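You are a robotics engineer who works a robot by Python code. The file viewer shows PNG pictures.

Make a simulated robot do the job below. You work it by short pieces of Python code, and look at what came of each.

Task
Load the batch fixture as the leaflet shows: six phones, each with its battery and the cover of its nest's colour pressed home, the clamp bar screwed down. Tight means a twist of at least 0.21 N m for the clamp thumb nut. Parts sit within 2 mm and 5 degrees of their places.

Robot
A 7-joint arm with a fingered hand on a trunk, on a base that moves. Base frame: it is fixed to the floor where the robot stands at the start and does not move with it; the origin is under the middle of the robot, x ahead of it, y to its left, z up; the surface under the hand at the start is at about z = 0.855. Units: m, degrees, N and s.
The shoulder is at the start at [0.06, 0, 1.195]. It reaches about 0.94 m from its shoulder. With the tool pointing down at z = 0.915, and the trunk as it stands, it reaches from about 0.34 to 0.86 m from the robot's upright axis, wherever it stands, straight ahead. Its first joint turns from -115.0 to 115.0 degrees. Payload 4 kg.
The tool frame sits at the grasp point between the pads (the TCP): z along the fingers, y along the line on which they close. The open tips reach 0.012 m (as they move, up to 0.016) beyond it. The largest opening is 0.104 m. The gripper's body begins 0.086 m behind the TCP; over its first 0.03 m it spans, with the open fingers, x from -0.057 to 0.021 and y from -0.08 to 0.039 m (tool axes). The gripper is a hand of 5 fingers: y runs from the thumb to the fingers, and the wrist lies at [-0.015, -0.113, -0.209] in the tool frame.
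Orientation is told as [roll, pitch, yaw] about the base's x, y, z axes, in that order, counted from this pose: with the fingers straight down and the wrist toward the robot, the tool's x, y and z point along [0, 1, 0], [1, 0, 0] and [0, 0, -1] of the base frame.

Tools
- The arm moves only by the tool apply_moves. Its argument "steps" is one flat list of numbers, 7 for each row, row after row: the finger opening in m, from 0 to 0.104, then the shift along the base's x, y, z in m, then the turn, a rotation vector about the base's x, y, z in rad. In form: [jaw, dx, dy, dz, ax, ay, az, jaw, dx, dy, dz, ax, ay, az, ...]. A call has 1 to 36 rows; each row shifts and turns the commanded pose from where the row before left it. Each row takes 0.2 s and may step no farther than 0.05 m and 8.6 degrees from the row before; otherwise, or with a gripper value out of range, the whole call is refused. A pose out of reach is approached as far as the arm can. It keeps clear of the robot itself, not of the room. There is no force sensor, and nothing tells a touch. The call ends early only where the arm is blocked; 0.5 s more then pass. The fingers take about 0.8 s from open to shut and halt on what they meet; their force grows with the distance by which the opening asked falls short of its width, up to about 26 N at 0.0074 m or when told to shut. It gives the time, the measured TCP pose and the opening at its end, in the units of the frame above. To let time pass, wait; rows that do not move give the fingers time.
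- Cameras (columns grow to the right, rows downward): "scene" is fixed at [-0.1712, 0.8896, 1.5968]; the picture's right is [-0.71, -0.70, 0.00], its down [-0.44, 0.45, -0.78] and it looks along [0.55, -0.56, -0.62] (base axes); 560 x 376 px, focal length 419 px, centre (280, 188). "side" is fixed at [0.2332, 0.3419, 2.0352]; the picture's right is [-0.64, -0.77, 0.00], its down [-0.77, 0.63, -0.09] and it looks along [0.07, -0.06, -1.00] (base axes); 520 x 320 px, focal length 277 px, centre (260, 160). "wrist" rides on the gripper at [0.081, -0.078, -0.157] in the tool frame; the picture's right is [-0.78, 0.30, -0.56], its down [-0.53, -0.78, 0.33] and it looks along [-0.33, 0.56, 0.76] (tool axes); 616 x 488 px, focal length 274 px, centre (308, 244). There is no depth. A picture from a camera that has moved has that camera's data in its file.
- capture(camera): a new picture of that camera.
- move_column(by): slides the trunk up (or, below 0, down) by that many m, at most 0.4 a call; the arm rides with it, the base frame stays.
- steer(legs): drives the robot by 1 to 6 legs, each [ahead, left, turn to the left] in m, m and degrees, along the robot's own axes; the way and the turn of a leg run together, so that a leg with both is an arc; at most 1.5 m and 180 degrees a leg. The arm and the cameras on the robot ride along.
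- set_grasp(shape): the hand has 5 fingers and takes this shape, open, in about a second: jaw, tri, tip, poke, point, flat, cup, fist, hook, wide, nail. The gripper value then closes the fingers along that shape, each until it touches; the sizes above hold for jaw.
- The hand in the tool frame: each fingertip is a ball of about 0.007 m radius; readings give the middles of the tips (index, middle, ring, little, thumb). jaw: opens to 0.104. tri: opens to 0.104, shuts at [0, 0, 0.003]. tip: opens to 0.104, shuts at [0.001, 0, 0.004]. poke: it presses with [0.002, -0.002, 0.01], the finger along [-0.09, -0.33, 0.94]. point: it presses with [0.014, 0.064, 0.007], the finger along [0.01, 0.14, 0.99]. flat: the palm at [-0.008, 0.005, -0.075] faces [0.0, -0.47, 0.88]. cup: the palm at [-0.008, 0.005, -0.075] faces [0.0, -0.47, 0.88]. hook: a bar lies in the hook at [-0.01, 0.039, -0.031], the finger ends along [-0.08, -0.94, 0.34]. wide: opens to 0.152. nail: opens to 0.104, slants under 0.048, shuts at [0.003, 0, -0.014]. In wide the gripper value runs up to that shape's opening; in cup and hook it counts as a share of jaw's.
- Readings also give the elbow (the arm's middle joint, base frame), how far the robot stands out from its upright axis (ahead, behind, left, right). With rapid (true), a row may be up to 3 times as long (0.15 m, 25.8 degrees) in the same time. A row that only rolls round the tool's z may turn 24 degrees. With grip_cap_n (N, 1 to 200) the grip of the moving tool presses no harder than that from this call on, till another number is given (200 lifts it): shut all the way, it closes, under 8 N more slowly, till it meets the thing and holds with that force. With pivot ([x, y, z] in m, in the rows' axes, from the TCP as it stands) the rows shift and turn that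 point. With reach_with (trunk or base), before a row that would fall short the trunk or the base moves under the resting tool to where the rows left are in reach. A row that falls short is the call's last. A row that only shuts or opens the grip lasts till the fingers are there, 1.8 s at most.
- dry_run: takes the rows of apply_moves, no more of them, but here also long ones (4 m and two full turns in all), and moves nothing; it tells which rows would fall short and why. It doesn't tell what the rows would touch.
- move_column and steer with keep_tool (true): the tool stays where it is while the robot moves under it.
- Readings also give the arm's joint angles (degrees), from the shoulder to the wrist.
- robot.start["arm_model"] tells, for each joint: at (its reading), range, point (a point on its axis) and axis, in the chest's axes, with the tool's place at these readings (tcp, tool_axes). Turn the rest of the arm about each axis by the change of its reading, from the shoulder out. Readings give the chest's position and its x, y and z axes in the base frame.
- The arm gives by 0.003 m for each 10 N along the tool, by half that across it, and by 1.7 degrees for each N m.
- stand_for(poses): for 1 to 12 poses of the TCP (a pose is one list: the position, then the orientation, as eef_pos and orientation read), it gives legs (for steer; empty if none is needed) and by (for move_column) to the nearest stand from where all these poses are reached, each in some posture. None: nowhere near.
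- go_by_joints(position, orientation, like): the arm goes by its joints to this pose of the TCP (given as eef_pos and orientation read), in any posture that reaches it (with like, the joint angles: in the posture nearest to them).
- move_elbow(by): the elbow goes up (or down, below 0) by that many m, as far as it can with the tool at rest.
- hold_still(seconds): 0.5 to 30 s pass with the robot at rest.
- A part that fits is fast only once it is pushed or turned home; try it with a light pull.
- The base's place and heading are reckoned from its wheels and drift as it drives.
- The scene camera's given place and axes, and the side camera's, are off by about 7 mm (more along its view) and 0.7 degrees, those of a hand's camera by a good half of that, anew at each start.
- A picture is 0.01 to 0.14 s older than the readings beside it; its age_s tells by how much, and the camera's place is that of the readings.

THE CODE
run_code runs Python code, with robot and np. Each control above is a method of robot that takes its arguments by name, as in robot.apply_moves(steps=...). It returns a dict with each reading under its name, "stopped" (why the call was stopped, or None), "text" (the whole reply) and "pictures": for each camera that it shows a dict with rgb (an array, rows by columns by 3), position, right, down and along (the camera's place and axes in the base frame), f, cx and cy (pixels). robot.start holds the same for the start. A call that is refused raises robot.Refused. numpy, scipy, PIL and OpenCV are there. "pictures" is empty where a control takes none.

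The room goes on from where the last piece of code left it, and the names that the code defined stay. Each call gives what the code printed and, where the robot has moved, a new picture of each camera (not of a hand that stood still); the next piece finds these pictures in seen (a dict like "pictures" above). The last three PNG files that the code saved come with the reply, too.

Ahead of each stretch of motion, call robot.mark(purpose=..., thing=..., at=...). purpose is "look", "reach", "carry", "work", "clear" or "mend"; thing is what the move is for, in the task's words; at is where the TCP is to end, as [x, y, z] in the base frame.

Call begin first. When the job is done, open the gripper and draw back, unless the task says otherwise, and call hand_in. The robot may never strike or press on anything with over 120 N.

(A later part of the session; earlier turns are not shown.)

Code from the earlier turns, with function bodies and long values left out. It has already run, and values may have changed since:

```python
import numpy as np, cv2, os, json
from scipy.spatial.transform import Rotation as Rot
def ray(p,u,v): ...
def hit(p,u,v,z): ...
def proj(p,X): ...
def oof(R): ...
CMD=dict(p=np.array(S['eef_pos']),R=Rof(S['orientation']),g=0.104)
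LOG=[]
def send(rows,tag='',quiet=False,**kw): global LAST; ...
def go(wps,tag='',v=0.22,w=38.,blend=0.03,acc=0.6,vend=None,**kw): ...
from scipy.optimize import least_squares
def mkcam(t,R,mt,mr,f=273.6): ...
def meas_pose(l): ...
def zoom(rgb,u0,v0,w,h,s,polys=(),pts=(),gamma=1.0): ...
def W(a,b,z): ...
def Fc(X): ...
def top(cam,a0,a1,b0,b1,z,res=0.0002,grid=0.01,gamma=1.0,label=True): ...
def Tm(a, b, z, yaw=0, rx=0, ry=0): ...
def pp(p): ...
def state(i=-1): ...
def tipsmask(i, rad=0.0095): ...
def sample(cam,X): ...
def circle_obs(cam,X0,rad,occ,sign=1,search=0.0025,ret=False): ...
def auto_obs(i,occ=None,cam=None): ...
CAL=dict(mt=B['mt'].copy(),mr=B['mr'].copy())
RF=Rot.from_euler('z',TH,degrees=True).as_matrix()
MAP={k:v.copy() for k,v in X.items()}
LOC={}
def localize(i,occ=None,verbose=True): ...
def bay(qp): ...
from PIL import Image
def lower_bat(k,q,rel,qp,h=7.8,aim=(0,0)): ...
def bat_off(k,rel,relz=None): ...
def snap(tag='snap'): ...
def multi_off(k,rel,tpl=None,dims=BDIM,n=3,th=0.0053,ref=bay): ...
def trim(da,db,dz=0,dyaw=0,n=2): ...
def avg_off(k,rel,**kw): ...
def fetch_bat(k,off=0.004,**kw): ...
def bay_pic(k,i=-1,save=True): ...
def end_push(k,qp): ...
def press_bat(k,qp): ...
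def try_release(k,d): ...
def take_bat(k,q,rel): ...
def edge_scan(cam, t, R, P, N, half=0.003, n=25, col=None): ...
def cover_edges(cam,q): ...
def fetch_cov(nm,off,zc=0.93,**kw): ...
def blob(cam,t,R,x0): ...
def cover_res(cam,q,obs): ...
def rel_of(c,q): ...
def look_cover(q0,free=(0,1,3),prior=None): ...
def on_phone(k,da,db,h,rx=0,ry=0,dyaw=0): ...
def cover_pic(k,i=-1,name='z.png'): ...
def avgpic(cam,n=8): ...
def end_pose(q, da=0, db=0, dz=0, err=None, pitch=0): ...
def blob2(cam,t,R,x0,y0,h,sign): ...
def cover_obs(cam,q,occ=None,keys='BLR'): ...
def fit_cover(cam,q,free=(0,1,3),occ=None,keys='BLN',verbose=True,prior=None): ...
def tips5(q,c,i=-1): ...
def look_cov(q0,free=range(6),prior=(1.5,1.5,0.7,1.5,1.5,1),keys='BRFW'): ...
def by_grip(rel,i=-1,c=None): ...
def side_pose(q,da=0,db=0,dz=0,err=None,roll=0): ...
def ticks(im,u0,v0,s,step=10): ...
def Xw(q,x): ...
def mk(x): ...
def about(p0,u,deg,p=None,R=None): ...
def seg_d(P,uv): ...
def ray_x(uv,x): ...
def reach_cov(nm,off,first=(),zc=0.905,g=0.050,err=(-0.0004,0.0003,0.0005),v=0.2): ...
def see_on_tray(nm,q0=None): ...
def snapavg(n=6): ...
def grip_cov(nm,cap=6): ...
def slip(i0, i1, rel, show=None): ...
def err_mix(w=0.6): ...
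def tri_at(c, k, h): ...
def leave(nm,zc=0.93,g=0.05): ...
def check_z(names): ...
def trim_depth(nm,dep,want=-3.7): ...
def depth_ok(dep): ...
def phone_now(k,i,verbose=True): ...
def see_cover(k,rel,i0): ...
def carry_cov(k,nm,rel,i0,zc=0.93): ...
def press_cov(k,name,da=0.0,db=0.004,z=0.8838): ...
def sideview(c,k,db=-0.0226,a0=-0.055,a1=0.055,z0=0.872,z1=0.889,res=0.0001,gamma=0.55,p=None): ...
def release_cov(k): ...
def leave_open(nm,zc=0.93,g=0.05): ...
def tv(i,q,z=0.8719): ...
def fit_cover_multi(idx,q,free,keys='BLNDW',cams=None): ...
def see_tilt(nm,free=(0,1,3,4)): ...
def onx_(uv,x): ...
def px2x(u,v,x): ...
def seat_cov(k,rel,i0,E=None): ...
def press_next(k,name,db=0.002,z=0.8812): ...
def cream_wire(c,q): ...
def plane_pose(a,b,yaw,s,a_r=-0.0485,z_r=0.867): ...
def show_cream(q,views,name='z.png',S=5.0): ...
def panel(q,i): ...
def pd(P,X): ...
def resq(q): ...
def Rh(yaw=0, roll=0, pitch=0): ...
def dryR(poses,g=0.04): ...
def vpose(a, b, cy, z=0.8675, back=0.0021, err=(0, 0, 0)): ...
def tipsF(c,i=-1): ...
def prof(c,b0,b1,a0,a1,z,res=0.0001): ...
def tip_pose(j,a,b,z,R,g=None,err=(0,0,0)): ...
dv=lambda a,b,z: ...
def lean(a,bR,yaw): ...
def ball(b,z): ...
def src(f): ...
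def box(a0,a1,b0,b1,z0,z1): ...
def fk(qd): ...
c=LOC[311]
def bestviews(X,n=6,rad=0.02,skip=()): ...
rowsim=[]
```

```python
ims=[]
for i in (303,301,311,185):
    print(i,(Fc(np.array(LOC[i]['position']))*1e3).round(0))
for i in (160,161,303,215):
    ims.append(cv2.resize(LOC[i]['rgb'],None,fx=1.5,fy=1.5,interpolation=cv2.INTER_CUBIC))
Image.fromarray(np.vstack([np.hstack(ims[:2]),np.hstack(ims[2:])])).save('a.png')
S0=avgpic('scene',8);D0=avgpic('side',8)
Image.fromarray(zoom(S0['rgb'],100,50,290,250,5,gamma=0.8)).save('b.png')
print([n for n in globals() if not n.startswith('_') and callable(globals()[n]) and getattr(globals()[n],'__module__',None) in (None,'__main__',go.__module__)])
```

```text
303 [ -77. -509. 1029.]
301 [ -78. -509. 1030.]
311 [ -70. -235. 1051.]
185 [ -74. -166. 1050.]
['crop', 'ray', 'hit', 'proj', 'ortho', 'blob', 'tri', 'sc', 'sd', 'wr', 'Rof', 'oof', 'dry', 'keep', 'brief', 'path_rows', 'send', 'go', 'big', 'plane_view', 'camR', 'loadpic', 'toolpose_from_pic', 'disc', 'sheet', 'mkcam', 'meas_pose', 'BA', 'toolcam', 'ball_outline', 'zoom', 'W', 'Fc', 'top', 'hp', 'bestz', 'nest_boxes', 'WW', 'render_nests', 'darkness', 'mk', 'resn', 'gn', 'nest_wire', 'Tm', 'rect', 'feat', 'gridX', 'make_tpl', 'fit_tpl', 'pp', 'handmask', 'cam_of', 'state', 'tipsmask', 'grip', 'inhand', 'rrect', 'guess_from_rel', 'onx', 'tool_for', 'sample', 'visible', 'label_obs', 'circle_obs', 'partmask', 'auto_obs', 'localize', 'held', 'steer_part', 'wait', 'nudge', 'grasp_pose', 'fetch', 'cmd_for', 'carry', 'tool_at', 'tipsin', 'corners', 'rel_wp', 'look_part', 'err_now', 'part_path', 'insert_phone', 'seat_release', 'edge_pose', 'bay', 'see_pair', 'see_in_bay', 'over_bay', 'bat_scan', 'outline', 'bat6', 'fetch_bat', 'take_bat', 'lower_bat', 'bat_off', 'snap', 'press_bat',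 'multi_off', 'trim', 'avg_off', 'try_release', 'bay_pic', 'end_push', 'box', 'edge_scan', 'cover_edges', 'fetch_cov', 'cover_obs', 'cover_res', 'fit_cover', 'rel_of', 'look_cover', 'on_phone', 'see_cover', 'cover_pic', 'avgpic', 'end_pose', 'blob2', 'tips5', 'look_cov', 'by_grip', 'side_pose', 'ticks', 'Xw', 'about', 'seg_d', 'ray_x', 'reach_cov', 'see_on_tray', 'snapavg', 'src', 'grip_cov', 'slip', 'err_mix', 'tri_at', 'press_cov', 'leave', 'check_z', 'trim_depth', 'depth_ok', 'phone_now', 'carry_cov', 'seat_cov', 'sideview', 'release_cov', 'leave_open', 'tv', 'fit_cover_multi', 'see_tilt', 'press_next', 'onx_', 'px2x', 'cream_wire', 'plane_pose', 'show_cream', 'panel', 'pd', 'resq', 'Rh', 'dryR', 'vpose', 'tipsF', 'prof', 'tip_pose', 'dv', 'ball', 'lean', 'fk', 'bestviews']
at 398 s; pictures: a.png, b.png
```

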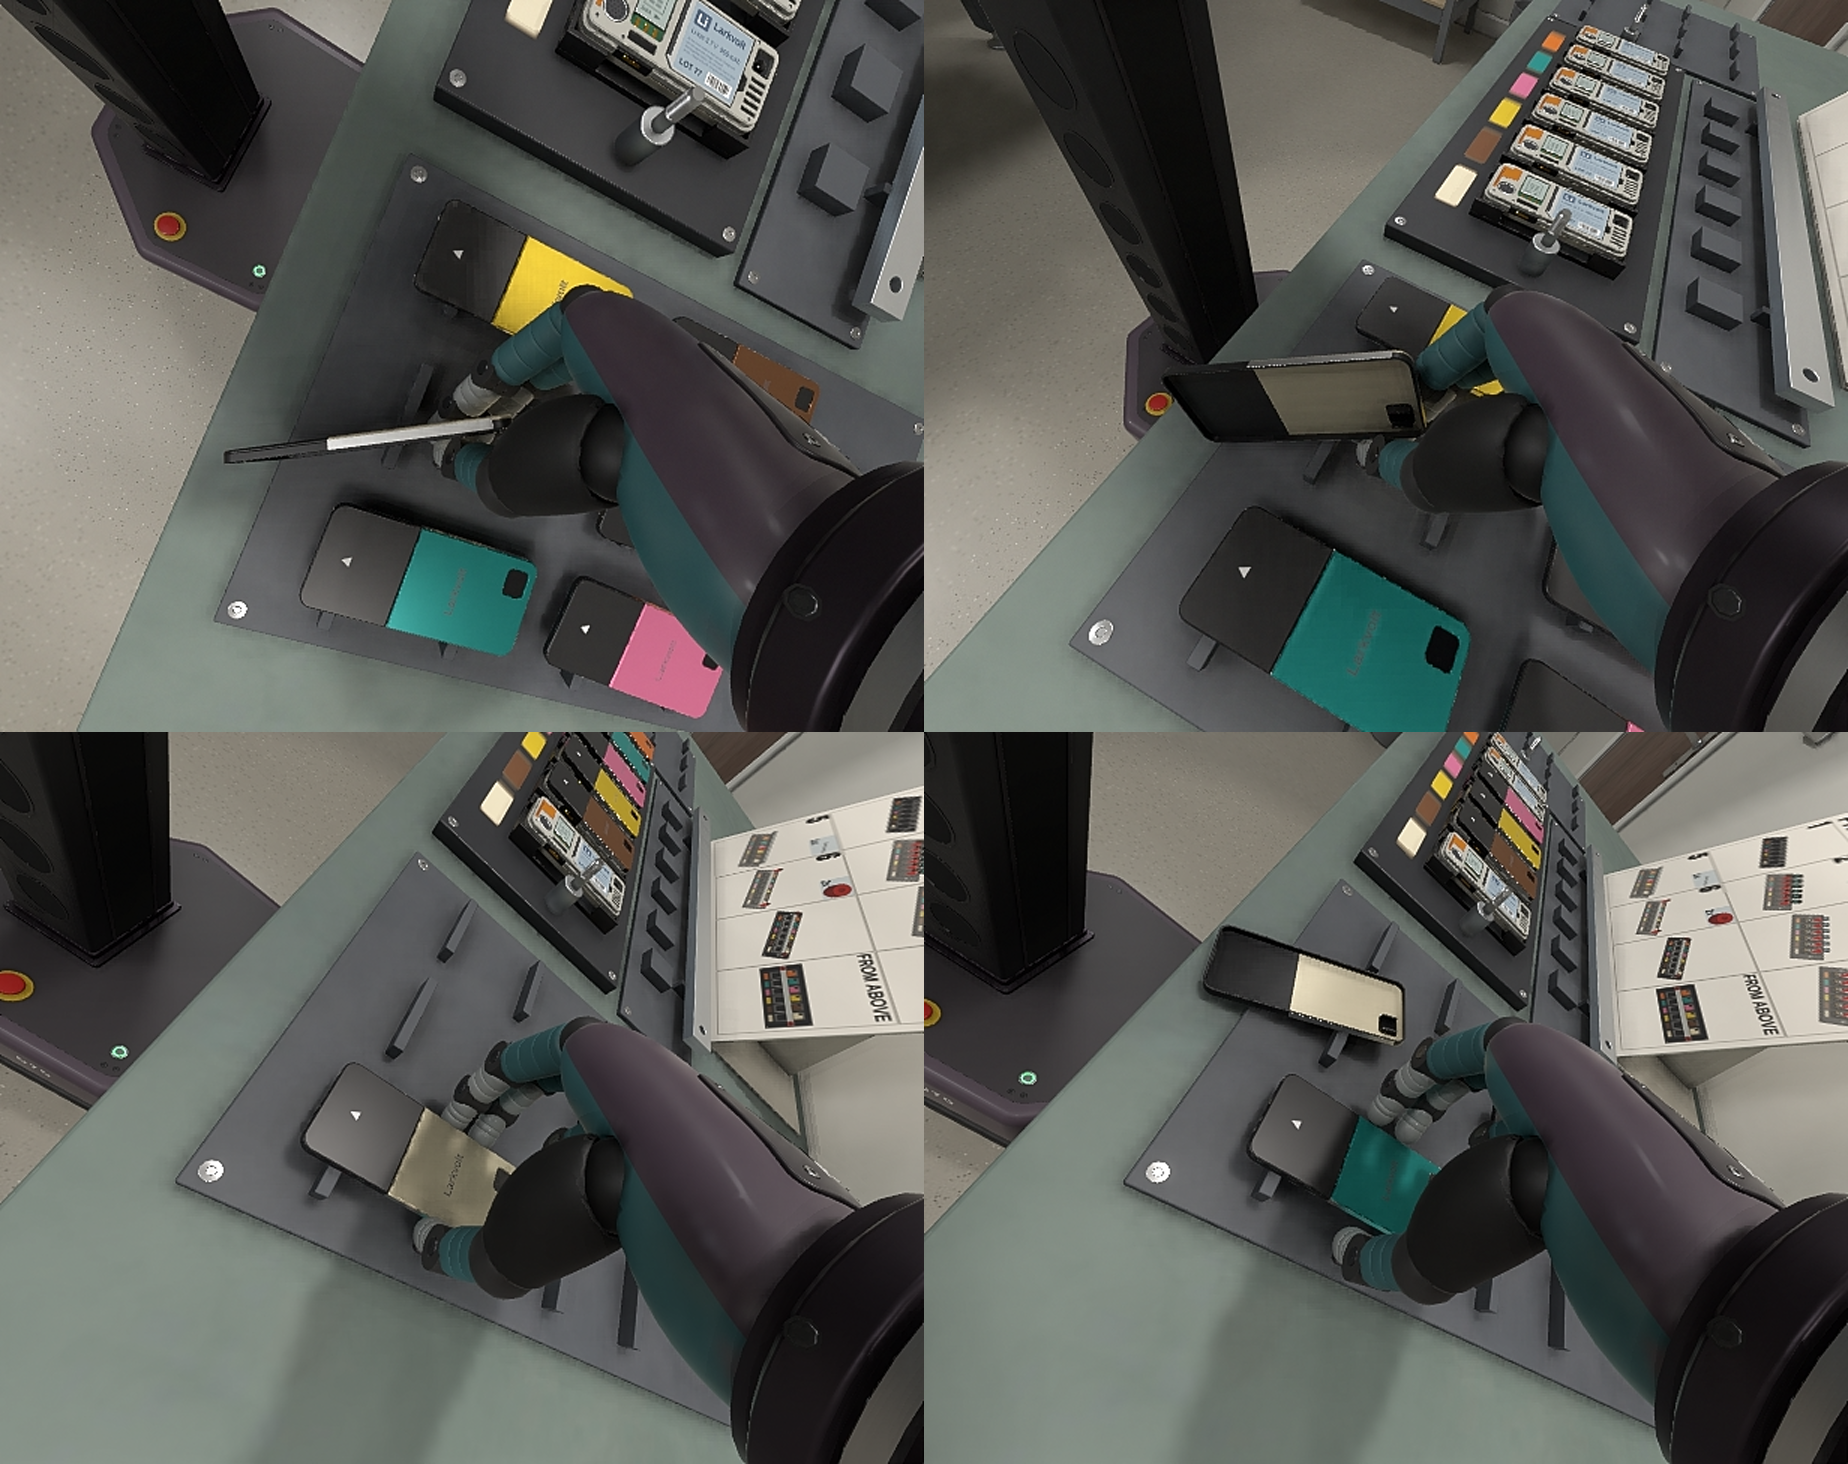

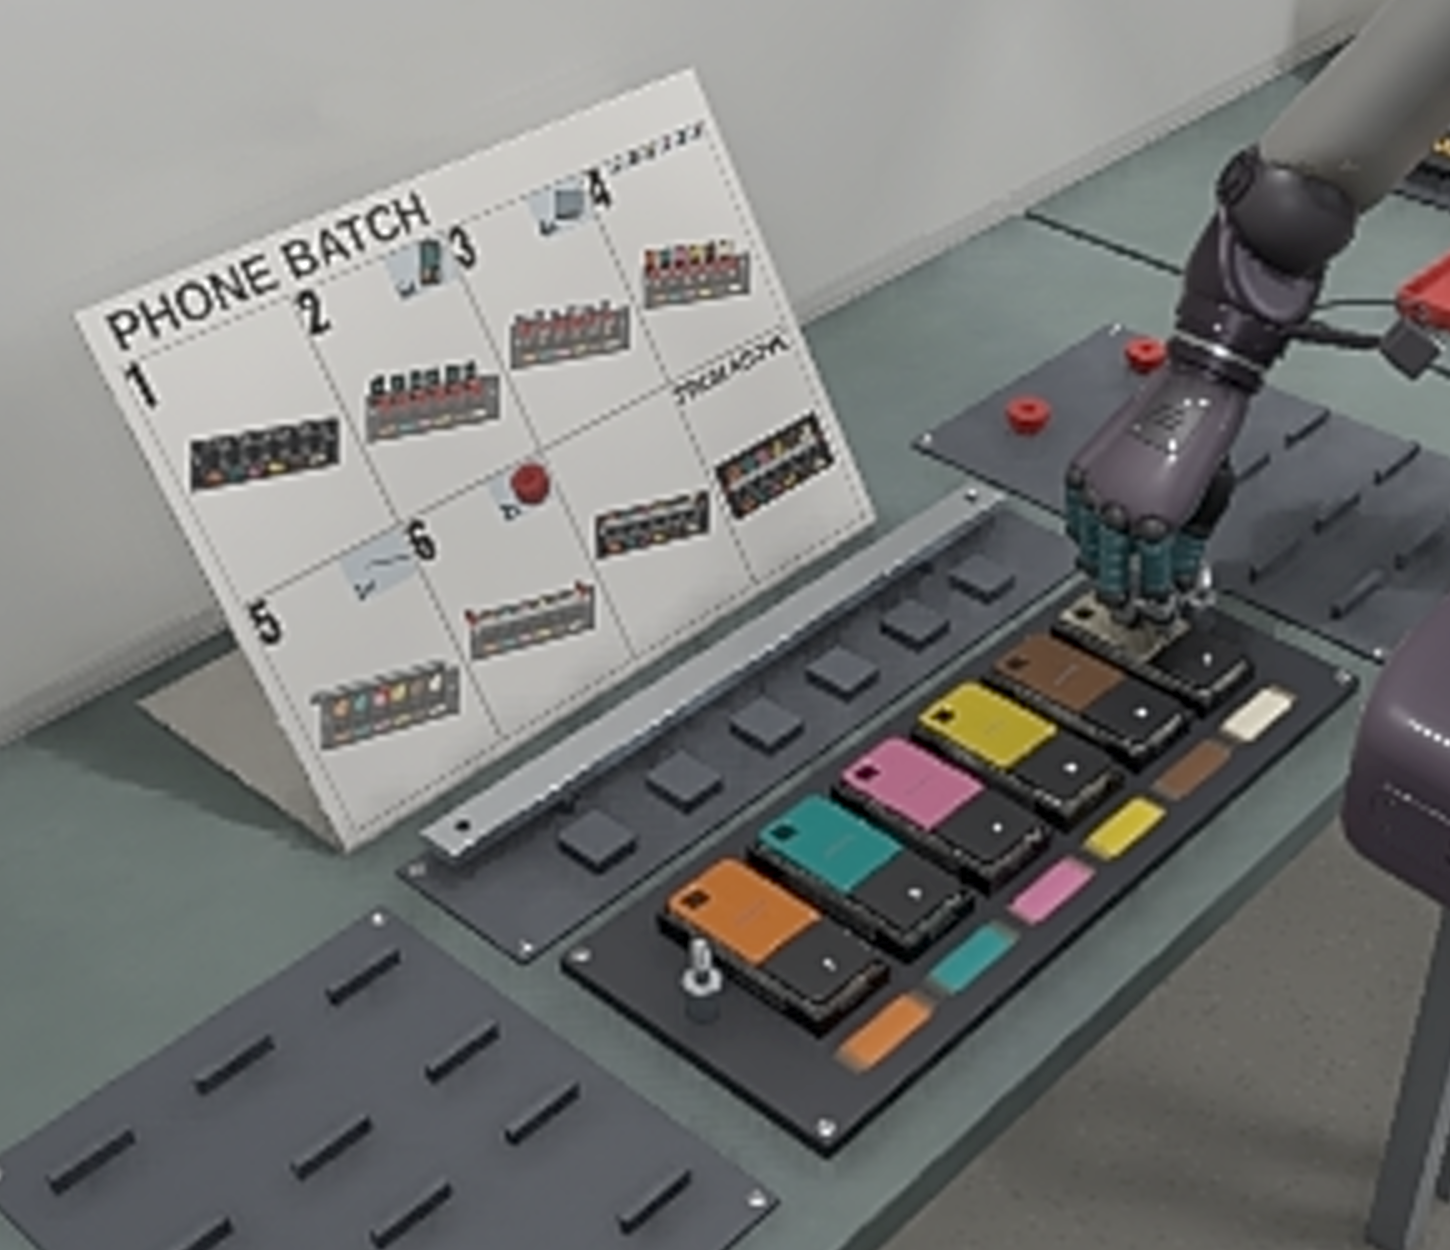

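```python
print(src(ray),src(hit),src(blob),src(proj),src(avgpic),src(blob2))
def recam(c0,x):
    Q=Rot.from_rotvec(x[3:6]).as_matrix();c=dict(c0);c['position']=np.array(c0['position'])+x[:3]
    for k in('right','down','along'): c[k]=Q@np.array(c0[k])
    return c
def bright_c(rgb,u,r=3.0):
    g=rgb.astype(float).mean(-1)
    for it in range(4):
        x0,y0=int(u[0]),int(u[1]);n=int(r)+2;yy,xx=np.mgrid[y0-n:y0+n+1,x0-n:x0+n+1];d=np.hypot(xx+.5-u[0],yy+.5-u[1]);I=g[yy,xx]
        bg=np.median(I[(d>r)&(d<r+1.5)]);w=np.clip(I-bg-8,0,None)*(d<=r)
        if w.sum()<20:return None
        u=np.array([(w*(xx+.5)).sum(),(w*(yy+.5)).sum()])/w.sum()
    return u
man={'fx_nl':(825,1127),'fx_fl':(581,955),'fx_nr':(1345,678),'bt_nl':(526,947),'bt_fl':(417,870),'ph_fr':(378,917),'ph_nr':(757,1197),'cv_fl':(927,440),'cv_fr':(1117,330),'cv_nl':(1379,652)}
ob={k:bright_c(S0['rgb'],np.array(v)/5+[100,50],2.3) for k,v in man.items()};ob={k:v for k,v in ob.items() if v is not None}
Xs=np.array([MAP[k] for k in ob]);uv=np.array(list(ob.values()))
s=least_squares(lambda x:np.r_[(proj(recam(S0,x),Xs)-uv).ravel()/0.2,x[:3]/0.008,x[3:]/0.012],np.zeros(6),loss='soft_l1');XS=s.x;SC=recam(S0,XS)
print(XS.round(4),{k:(proj(SC,MAP[k])-v).round(2).tolist() for k,v in ob.items()})
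def onplane(c,u,n,p):
    d=np.array([(u[0]-c['cx'])/c['f'],(u[1]-c['cy'])/c['f'],1])@np.array([c['right'],c['down'],c['along']]);o=np.array(c['position']);return o+d*((p-o)@n)/(d@n)
BL=onplane(SC,(169,220),np.array([0,0,1.]),W(0,0,0.851));BR=onplane(SC,(275,154),np.array([0,0,1.]),W(0,0,0.851));e=(BL-BR)/np.linalg.norm(BL-BR)
TL=onplane(SC,(115,113),e,BL);TR=onplane(SC,(238.6,63.6),e,BR)
for X in(BL,BR,TL,TR):print((Fc(X)*1e3).round(0))
```

```text
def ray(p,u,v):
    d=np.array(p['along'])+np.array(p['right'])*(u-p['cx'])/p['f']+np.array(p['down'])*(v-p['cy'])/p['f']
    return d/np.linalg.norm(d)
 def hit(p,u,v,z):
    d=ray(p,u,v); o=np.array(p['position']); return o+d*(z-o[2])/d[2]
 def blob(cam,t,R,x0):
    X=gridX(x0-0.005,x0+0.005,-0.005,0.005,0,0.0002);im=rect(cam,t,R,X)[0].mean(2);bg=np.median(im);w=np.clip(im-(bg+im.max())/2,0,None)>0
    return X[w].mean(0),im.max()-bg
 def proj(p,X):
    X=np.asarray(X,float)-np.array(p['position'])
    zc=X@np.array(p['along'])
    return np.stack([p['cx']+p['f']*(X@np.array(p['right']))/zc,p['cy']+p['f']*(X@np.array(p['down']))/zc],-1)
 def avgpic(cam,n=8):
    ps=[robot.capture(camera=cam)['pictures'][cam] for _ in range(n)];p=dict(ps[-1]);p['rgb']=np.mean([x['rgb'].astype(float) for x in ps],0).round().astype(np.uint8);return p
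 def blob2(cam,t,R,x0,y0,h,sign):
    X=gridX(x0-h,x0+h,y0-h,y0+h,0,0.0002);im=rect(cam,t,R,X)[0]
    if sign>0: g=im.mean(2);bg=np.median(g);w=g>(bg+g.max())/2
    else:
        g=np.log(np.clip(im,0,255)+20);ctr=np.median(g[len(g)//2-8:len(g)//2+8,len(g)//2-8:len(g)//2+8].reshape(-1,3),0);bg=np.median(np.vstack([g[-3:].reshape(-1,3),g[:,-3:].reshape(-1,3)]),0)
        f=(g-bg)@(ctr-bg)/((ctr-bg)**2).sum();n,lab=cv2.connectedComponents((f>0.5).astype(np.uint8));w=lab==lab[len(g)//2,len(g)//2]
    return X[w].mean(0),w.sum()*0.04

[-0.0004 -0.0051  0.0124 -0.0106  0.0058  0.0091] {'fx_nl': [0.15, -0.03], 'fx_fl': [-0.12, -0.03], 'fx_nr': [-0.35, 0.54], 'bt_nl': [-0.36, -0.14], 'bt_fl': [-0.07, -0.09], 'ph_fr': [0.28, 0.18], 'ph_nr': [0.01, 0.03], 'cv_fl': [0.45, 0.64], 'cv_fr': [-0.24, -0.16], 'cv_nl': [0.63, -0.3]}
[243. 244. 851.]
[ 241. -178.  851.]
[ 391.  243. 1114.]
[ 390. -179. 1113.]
at 398 s; pictures: none, as the robot has not moved
```

```python
QB=np.array([0.1853,0.0002,0.877,0.0,0,0])
t,Rt=end_pose(QB,0,0,0.0003,err=np.array([0,0,0.0007]),pitch=-1.6)
print(oof(Rt),(Fc(t)*1e3).round(1))
c0=CMD['p'].copy();u=(t-c0)*[1,1,0];u/=np.linalg.norm(u)
R1=Rot.from_rotvec([0,0,np.radians(-10)]).as_matrix()@CMD['R']
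P=[(np.r_[c0[:2],0.905],CMD['R'],0.0),(np.r_[(c0+u*0.025)[:2],0.93],R1,0.005),(np.r_[(t-u*0.012)[:2],0.915],Rt,0.042),(t+[0,0,0.018],Rt,0.042),(t,Rt,0.042)]
print(dryR([p[:2] for p in P]))
robot.mark(purpose='reach',thing='clamp bar',at=list(t))
go(P,'at bar',v=0.2,w=40,blend=0.015,acc=0.3,vend=0.15);state()
i=snapavg(4);c=localize(i);print(tipsF(c))
Image.fromarray(cv2.resize(c['rgb'],None,fx=2,fy=2,interpolation=cv2.INTER_CUBIC)).save('a.png')
Image.fromarray(top(c,0.155,0.215,-0.04,0.2,0.877,res=0.00015,grid=0.01,gamma=0.8)).save('z.png')
```

```text
[ 0.     -1.6     4.0681] [185.3   0.2 876.6]
every row is in reach
fingertips at the last pose, as now bent (base frame): [[0.564, 0.267, 0.875], [0.567, 0.251, 0.876], [0.558, 0.234, 0.934], [0.558, 0.223, 0.94], [0.555, 0.259, 0.874]]
# 312 at bar t 402.6 pos [0.5657, 0.2616, 0.8775] ori [-0.2, -1.8, 3.9] w 0.0409 stopped None | cmd [0.5652 0.2608 0.8766] [ 0.   -1.6   4.07] q [23.7, 68.4, 50.3, 110.3, 46.8, -46.8, -70.9]
  tcp(F) mm [186.53   0.47 877.3 ] ori [ -0.21  -1.72 -90.2 ] meas-cmd(F) [1.23 0.27 0.7 ] w 0.0409 tips [[8.5, 27.9, 4.4], [-8.9, 28.8, 3.8], [0.8, -28.9, 3.2]]
no landmarks
[[214.6, 8.9, 873.7], [215.4, -8.5, 874.4], [157.7, 1.4, 873.2]]
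at 403 s; pictures: scene, wrist, side, a.png, z.png
```

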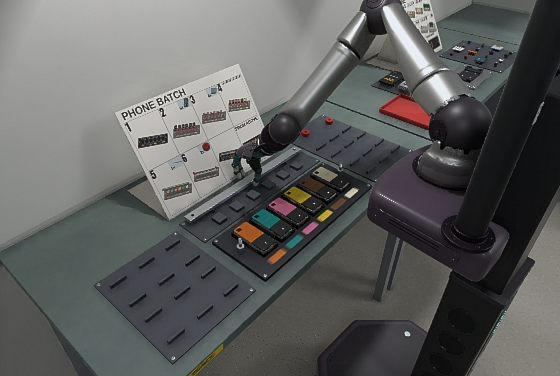

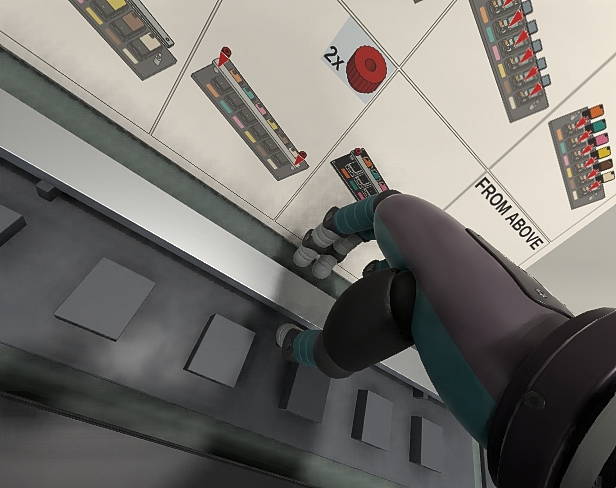

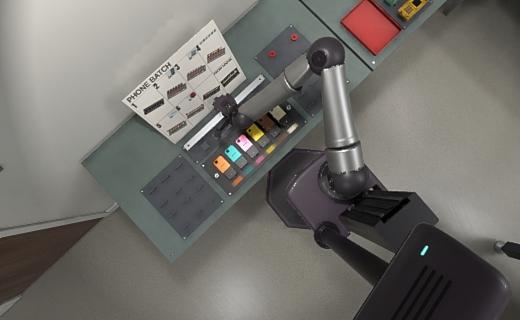

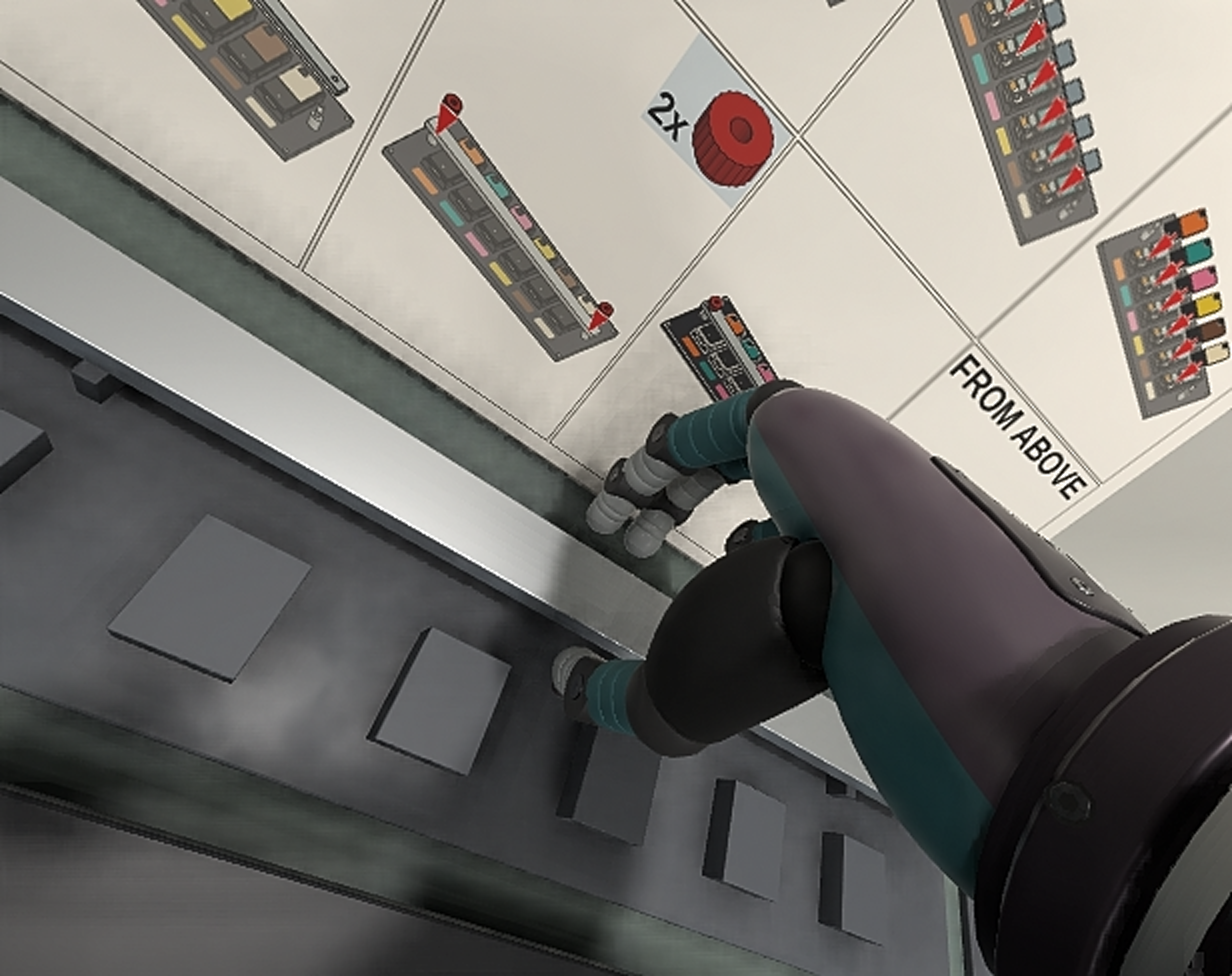

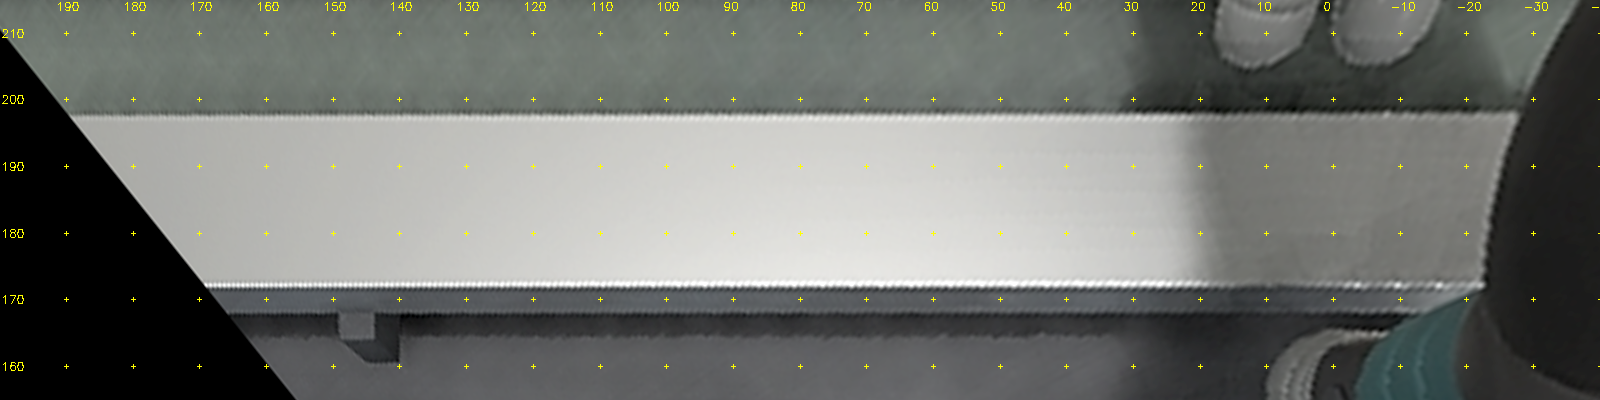

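```python
ims=[top(LOC[i],0.11,0.20,-0.2,0.2,0.867,res=0.00022,grid=0.01,gamma=0.6) for i in (313,311,185,257)]
Image.fromarray(np.vstack(ims)).save('a.png')
```

```text
at 403 s; pictures: a.png
```

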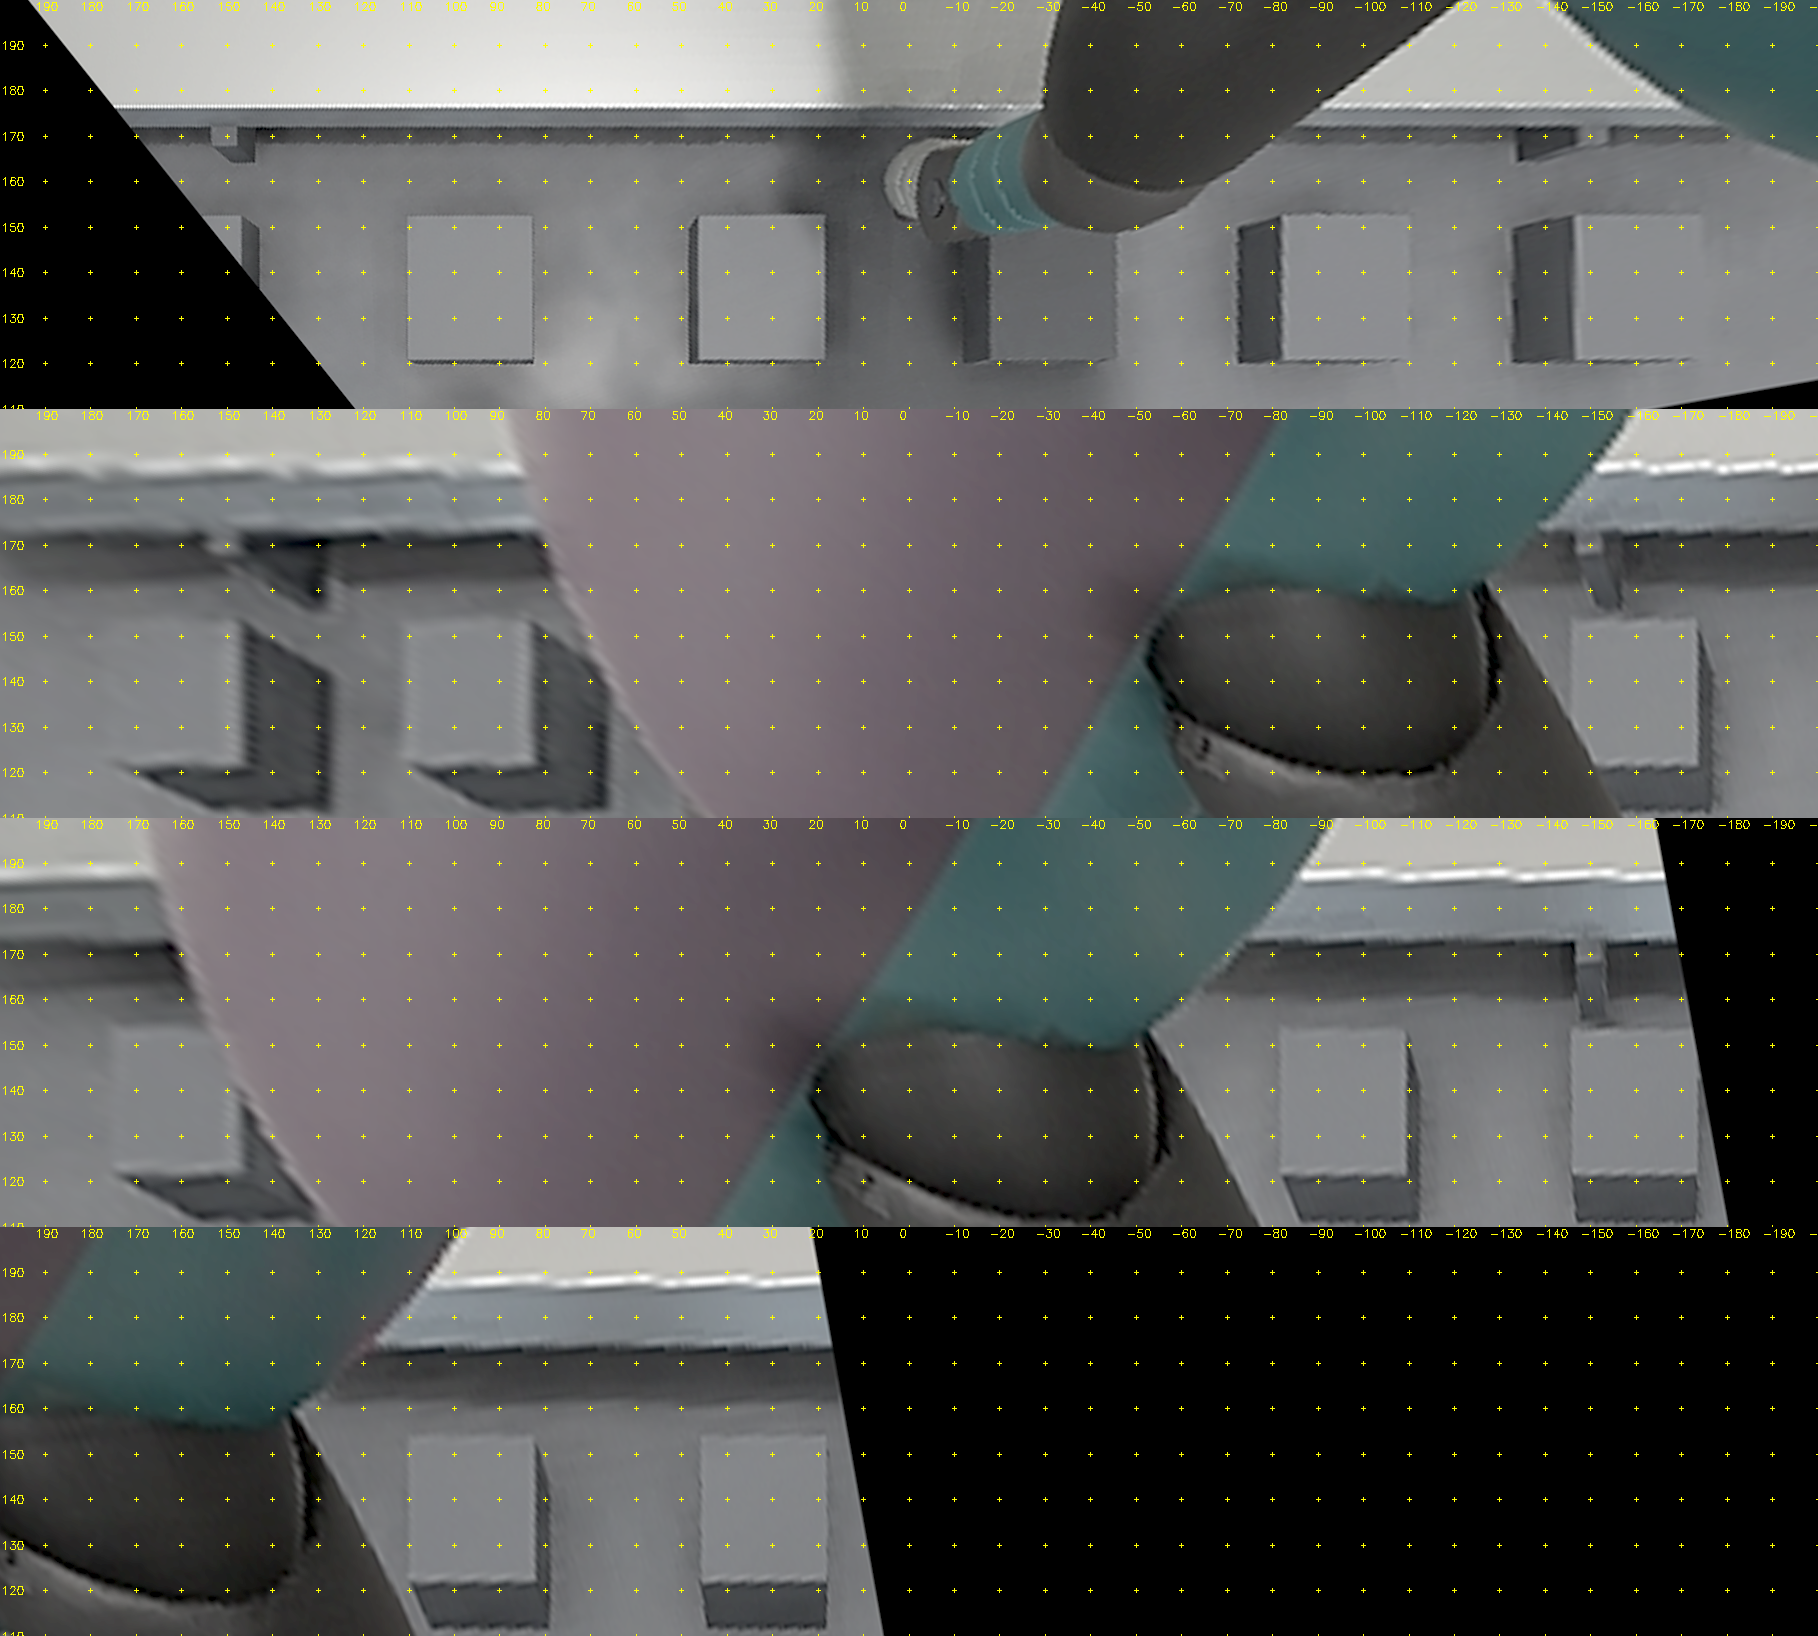

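```python
d=RF@np.array([-0.0013,0,-0.0005])
send([[0.042,*(d/2),0,0,0],[0.038,*(d/2),0,0,0],[0.032,0,0,0,0,0,0],[0.012,0,0,0,0,0,0]],'grip bar',grip_cap_n=25);state()
iB=snapavg(6);c=localize(iB);print(tipsF(c))
def edge_at(cam,P0,D,S,N,sign,half=0.0015,win=0.004,mode='step'):
    # edge offset along N (m) at points P0+D*s, averaged over +-win along D
    n=np.arange(-half,half+1e-9,0.00005);out=[]
    for s in S:
        X=P0+D*(s+np.linspace(-win,win,25))[:,None,None]+N*n[None,:,None]
        I=sample(cam,X)[0].mean(-1).mean(0)
        g=np.clip(sign*np.gradient(I),0,None) if mode=='step' else np.clip(I-np.maximum(I[:6].mean(),I[-6:].mean()),0,None)
        k=g.argmax();w=np.clip(g-0.5*g.max(),0,None);lab=np.cumsum(w==0);w=w*(lab==lab[k])
        out.append(((w*n).sum()/(w.sum()+1e-12),g.max()))
    return np.array(out)
AX,BX,ZX=RF[:,0],RF[:,1],RF[:,2]
def bar_edges(cam,q,S=np.array([0.03,0.05,0.07,0.09,0.11,0.13,0.16]),half=0.002):
    t,R=Tm(*q);o={}
    o['far']=edge_at(cam,t+R@[0.013,0,0],R[:,1],S,R[:,0],-1,half)[:,0]
    o['near']=edge_at(cam,t+R@[-0.013,0,0],R[:,1],np.r_[S,-0.11,-0.13],R[:,0],1,half)[:,0]
    return o
for i in (313,iB):
    o=bar_edges(LOC[i],QB);print(i,{k:(v*1e3).round(2).tolist() for k,v in o.items()})
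    print('  ped',[round(edge_at(LOC[i],W(0.137,b*1e-3,0.867),AX,[0],BX,sg,0.002,0.008)[0,0]*1e3,2) for b,sg in((146,1),(110,-1),(82,1),(46,-1),(18,1),(-82,-1),(-146,-1))])
Image.fromarray(np.vstack([top(LOC[i],0.155,0.215,-0.17,0.2,0.877,res=0.0002,grid=0.01,gamma=0.8) for i in(313,iB)])).save('z.png')
```

```text
# 314 grip bar t 404.5 pos [0.5648, 0.2591, 0.8766] ori [-0.1, -1.8, 3.9] w 0.0243 stopped None | cmd [0.5639 0.2607 0.8761] [ 0.   -1.6   4.07] q [23.9, 68.4, 50.3, 110.6, 46.5, -46.8, -70.7]
  tcp(F) mm [185.36  -0.71 876.62] ori [ -0.18  -1.71 -90.17] meas-cmd(F) [ 1.36 -0.91  0.52] w 0.0243 tips [[8.1, 19.0, 3.1], [-9.2, 20.4, 2.3], [0.8, -15.5, 2.1]]
no landmarks
[[204.5, 7.3, 874.1], [205.8, -10.0, 875.0], [169.9, 0.1, 874.1]]
313 {'far': [-0.44, -0.48, -0.5, -0.51, -0.55, -0.57, -0.6], 'near': [-0.32, -0.31, -0.3, -0.3, -0.3, -0.33, -0.38, -0.28, -0.27]}
  ped [np.float64(0.81), np.float64(0.29), np.float64(0.93), np.float64(0.35), np.float64(0.53), np.float64(-0.08), np.float64(-0.43)]
315 {'far': [1.84, 1.88, 1.9, 1.91, 1.94, 1.95, 1.97], 'near': [1.93, 1.95, 1.96, 1.97, -1.73, -1.67, -1.58, 1.59, 1.57]}
  ped [np.float64(0.66), np.float64(0.11), np.float64(0.75), np.float64(0.25), np.float64(0.46), np.float64(0.0), np.float64(-0.13)]
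at 404 s; pictures: scene, wrist, side, z.png
```

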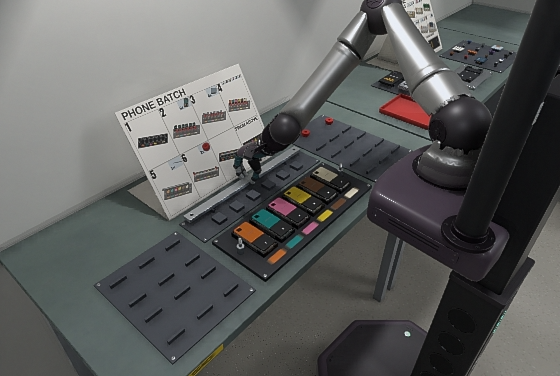

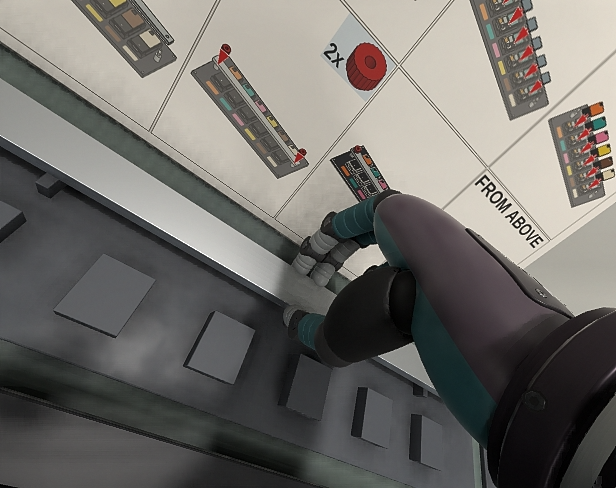

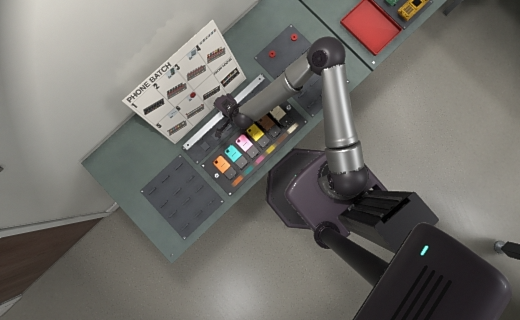

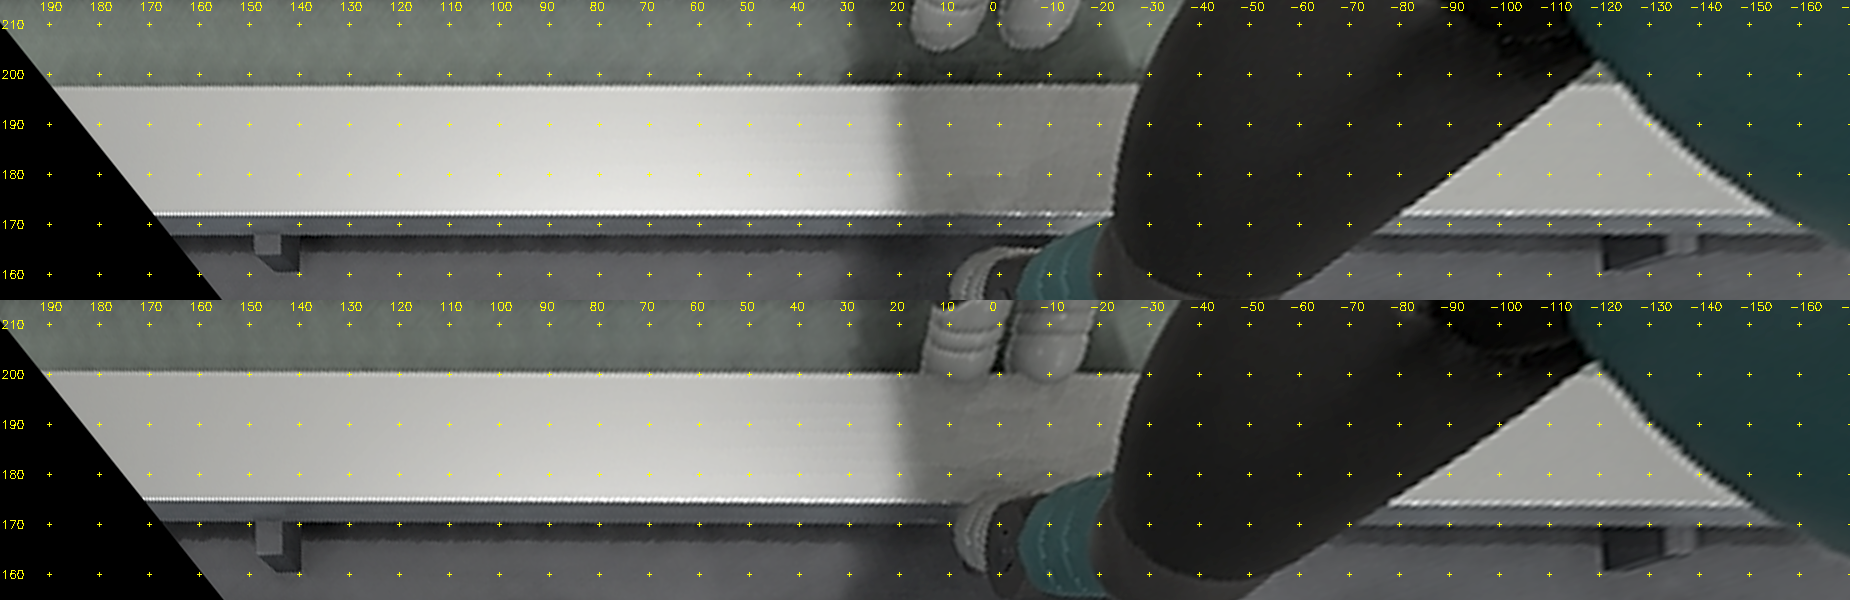

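```python
def setloc(i,dF):
    t0,R_=meas_pose(LOG[i]);t=t0+RF@np.array(dF);c=mkcam(t,R_,CAL['mt'],CAL['mr']);c['rgb']=LOG[i]['pic']['rgb'];c['t']=t;c['R']=R_;LOC[i]=c;return c
def fit_bar(cam,q,verbose=True,half=0.002):
    q=np.array(q,float);S=np.array([0.035,0.05,0.07,0.09,0.11,0.13,0.155]);SR=np.array([-0.105,-0.12,-0.135])
    for it in range(3):
        t,R=Tm(*q)
        f=edge_at(cam,t+R@[0.013,0,0],R[:,1],S,R[:,0],-1,half)[:,0];n=edge_at(cam,t+R@[-0.013,0,0],R[:,1],np.r_[S,SR],R[:,0],1,half)[:,0]
        s=np.r_[S,S,SR];y=np.r_[f+0.0001,n-0.0001];w=np.r_[np.ones(14),np.full(3,1.0)]
        x=least_squares(lambda x:(x[0]+x[1]*s-y)*w*1e4,[0,0],loss='soft_l1').x
        q[:3]+=RF.T@R[:,0]*x[0];q[3]-=np.degrees(x[1]);half=0.0015
    if verbose: print('  bar',pp(q),'far',(f*1e3).round(2).tolist(),'near',(n*1e3).round(2).tolist())
    return q
c=setloc(iB,[0.0002,-0.00042,-0.0003])
QG=fit_bar(c,[0.1876,0.0,0.877,-0.1,0,0]);relB=rel_of(c,QG);print((relB[0]*1e3).round(2),tipsF(c))
out=[]
for sg in(1,-1):
    X=W(0.0097,sg*0.2077,0.8853);vs=bestviews(X,7,0.011);print(sg,vs,[(Fc(np.array(LOC[i]['position']))*1e3).round(0).tolist() for i in vs])
    for z,rr in((0.8853,0.009),(0.910,0.004)):
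        ims=[]
        for i in vs:
            im=top(LOC[i],0.0097-0.0125,0.0097+0.0125,sg*0.2077-0.0125,sg*0.2077+0.0125,z,res=0.0001,grid=0,gamma=0.8)
            cv2.circle(im,(125*16-8,125*16-8),int(rr*1e4*16),(255,0,0),1,cv2.LINE_AA,4);ims.append(im)
        out.append(np.hstack(ims))
Image.fromarray(np.vstack(out)).save('a.png')
```

```text
bar a 187.28 b 0.00 z 877.00 yaw -0.20 rx 0.00 ry 0.00 far [-0.11, -0.09, -0.12, -0.13, -0.15, -0.16, -0.17] near [0.1, 0.14, 0.16, 0.17, 0.17, 0.14, 0.1, 0.07, 0.09, 0.1]
[ 1.13  1.74 -0.64] [[204.7, 6.9, 873.8], [206.0, -10.4, 874.7], [170.1, -0.3, 873.8]]
1 [61, 75, 79, 247, 89, 52, 81] [[59.0, 80.0, 1030.0], [-22.0, 79.0, 1050.0], [64.0, 15.0, 1028.0], [-46.0, 71.0, 1043.0], [61.0, -50.0, 1028.0], [-72.0, 20.0, 1033.0], [-52.0, 13.0, 1045.0]]
-1 [151, 148, 23, 154, 143, 156, 274] [[-84.0, -242.0, 1009.0], [-78.0, -239.0, 1038.0], [-45.0, -252.0, 1026.0], [-92.0, -306.0, 1036.0], [-50.0, -243.0, 1045.0], [-92.0, -306.0, 1076.0], [-136.0, -256.0, 1015.0]]
at 404 s; pictures: a.png
```

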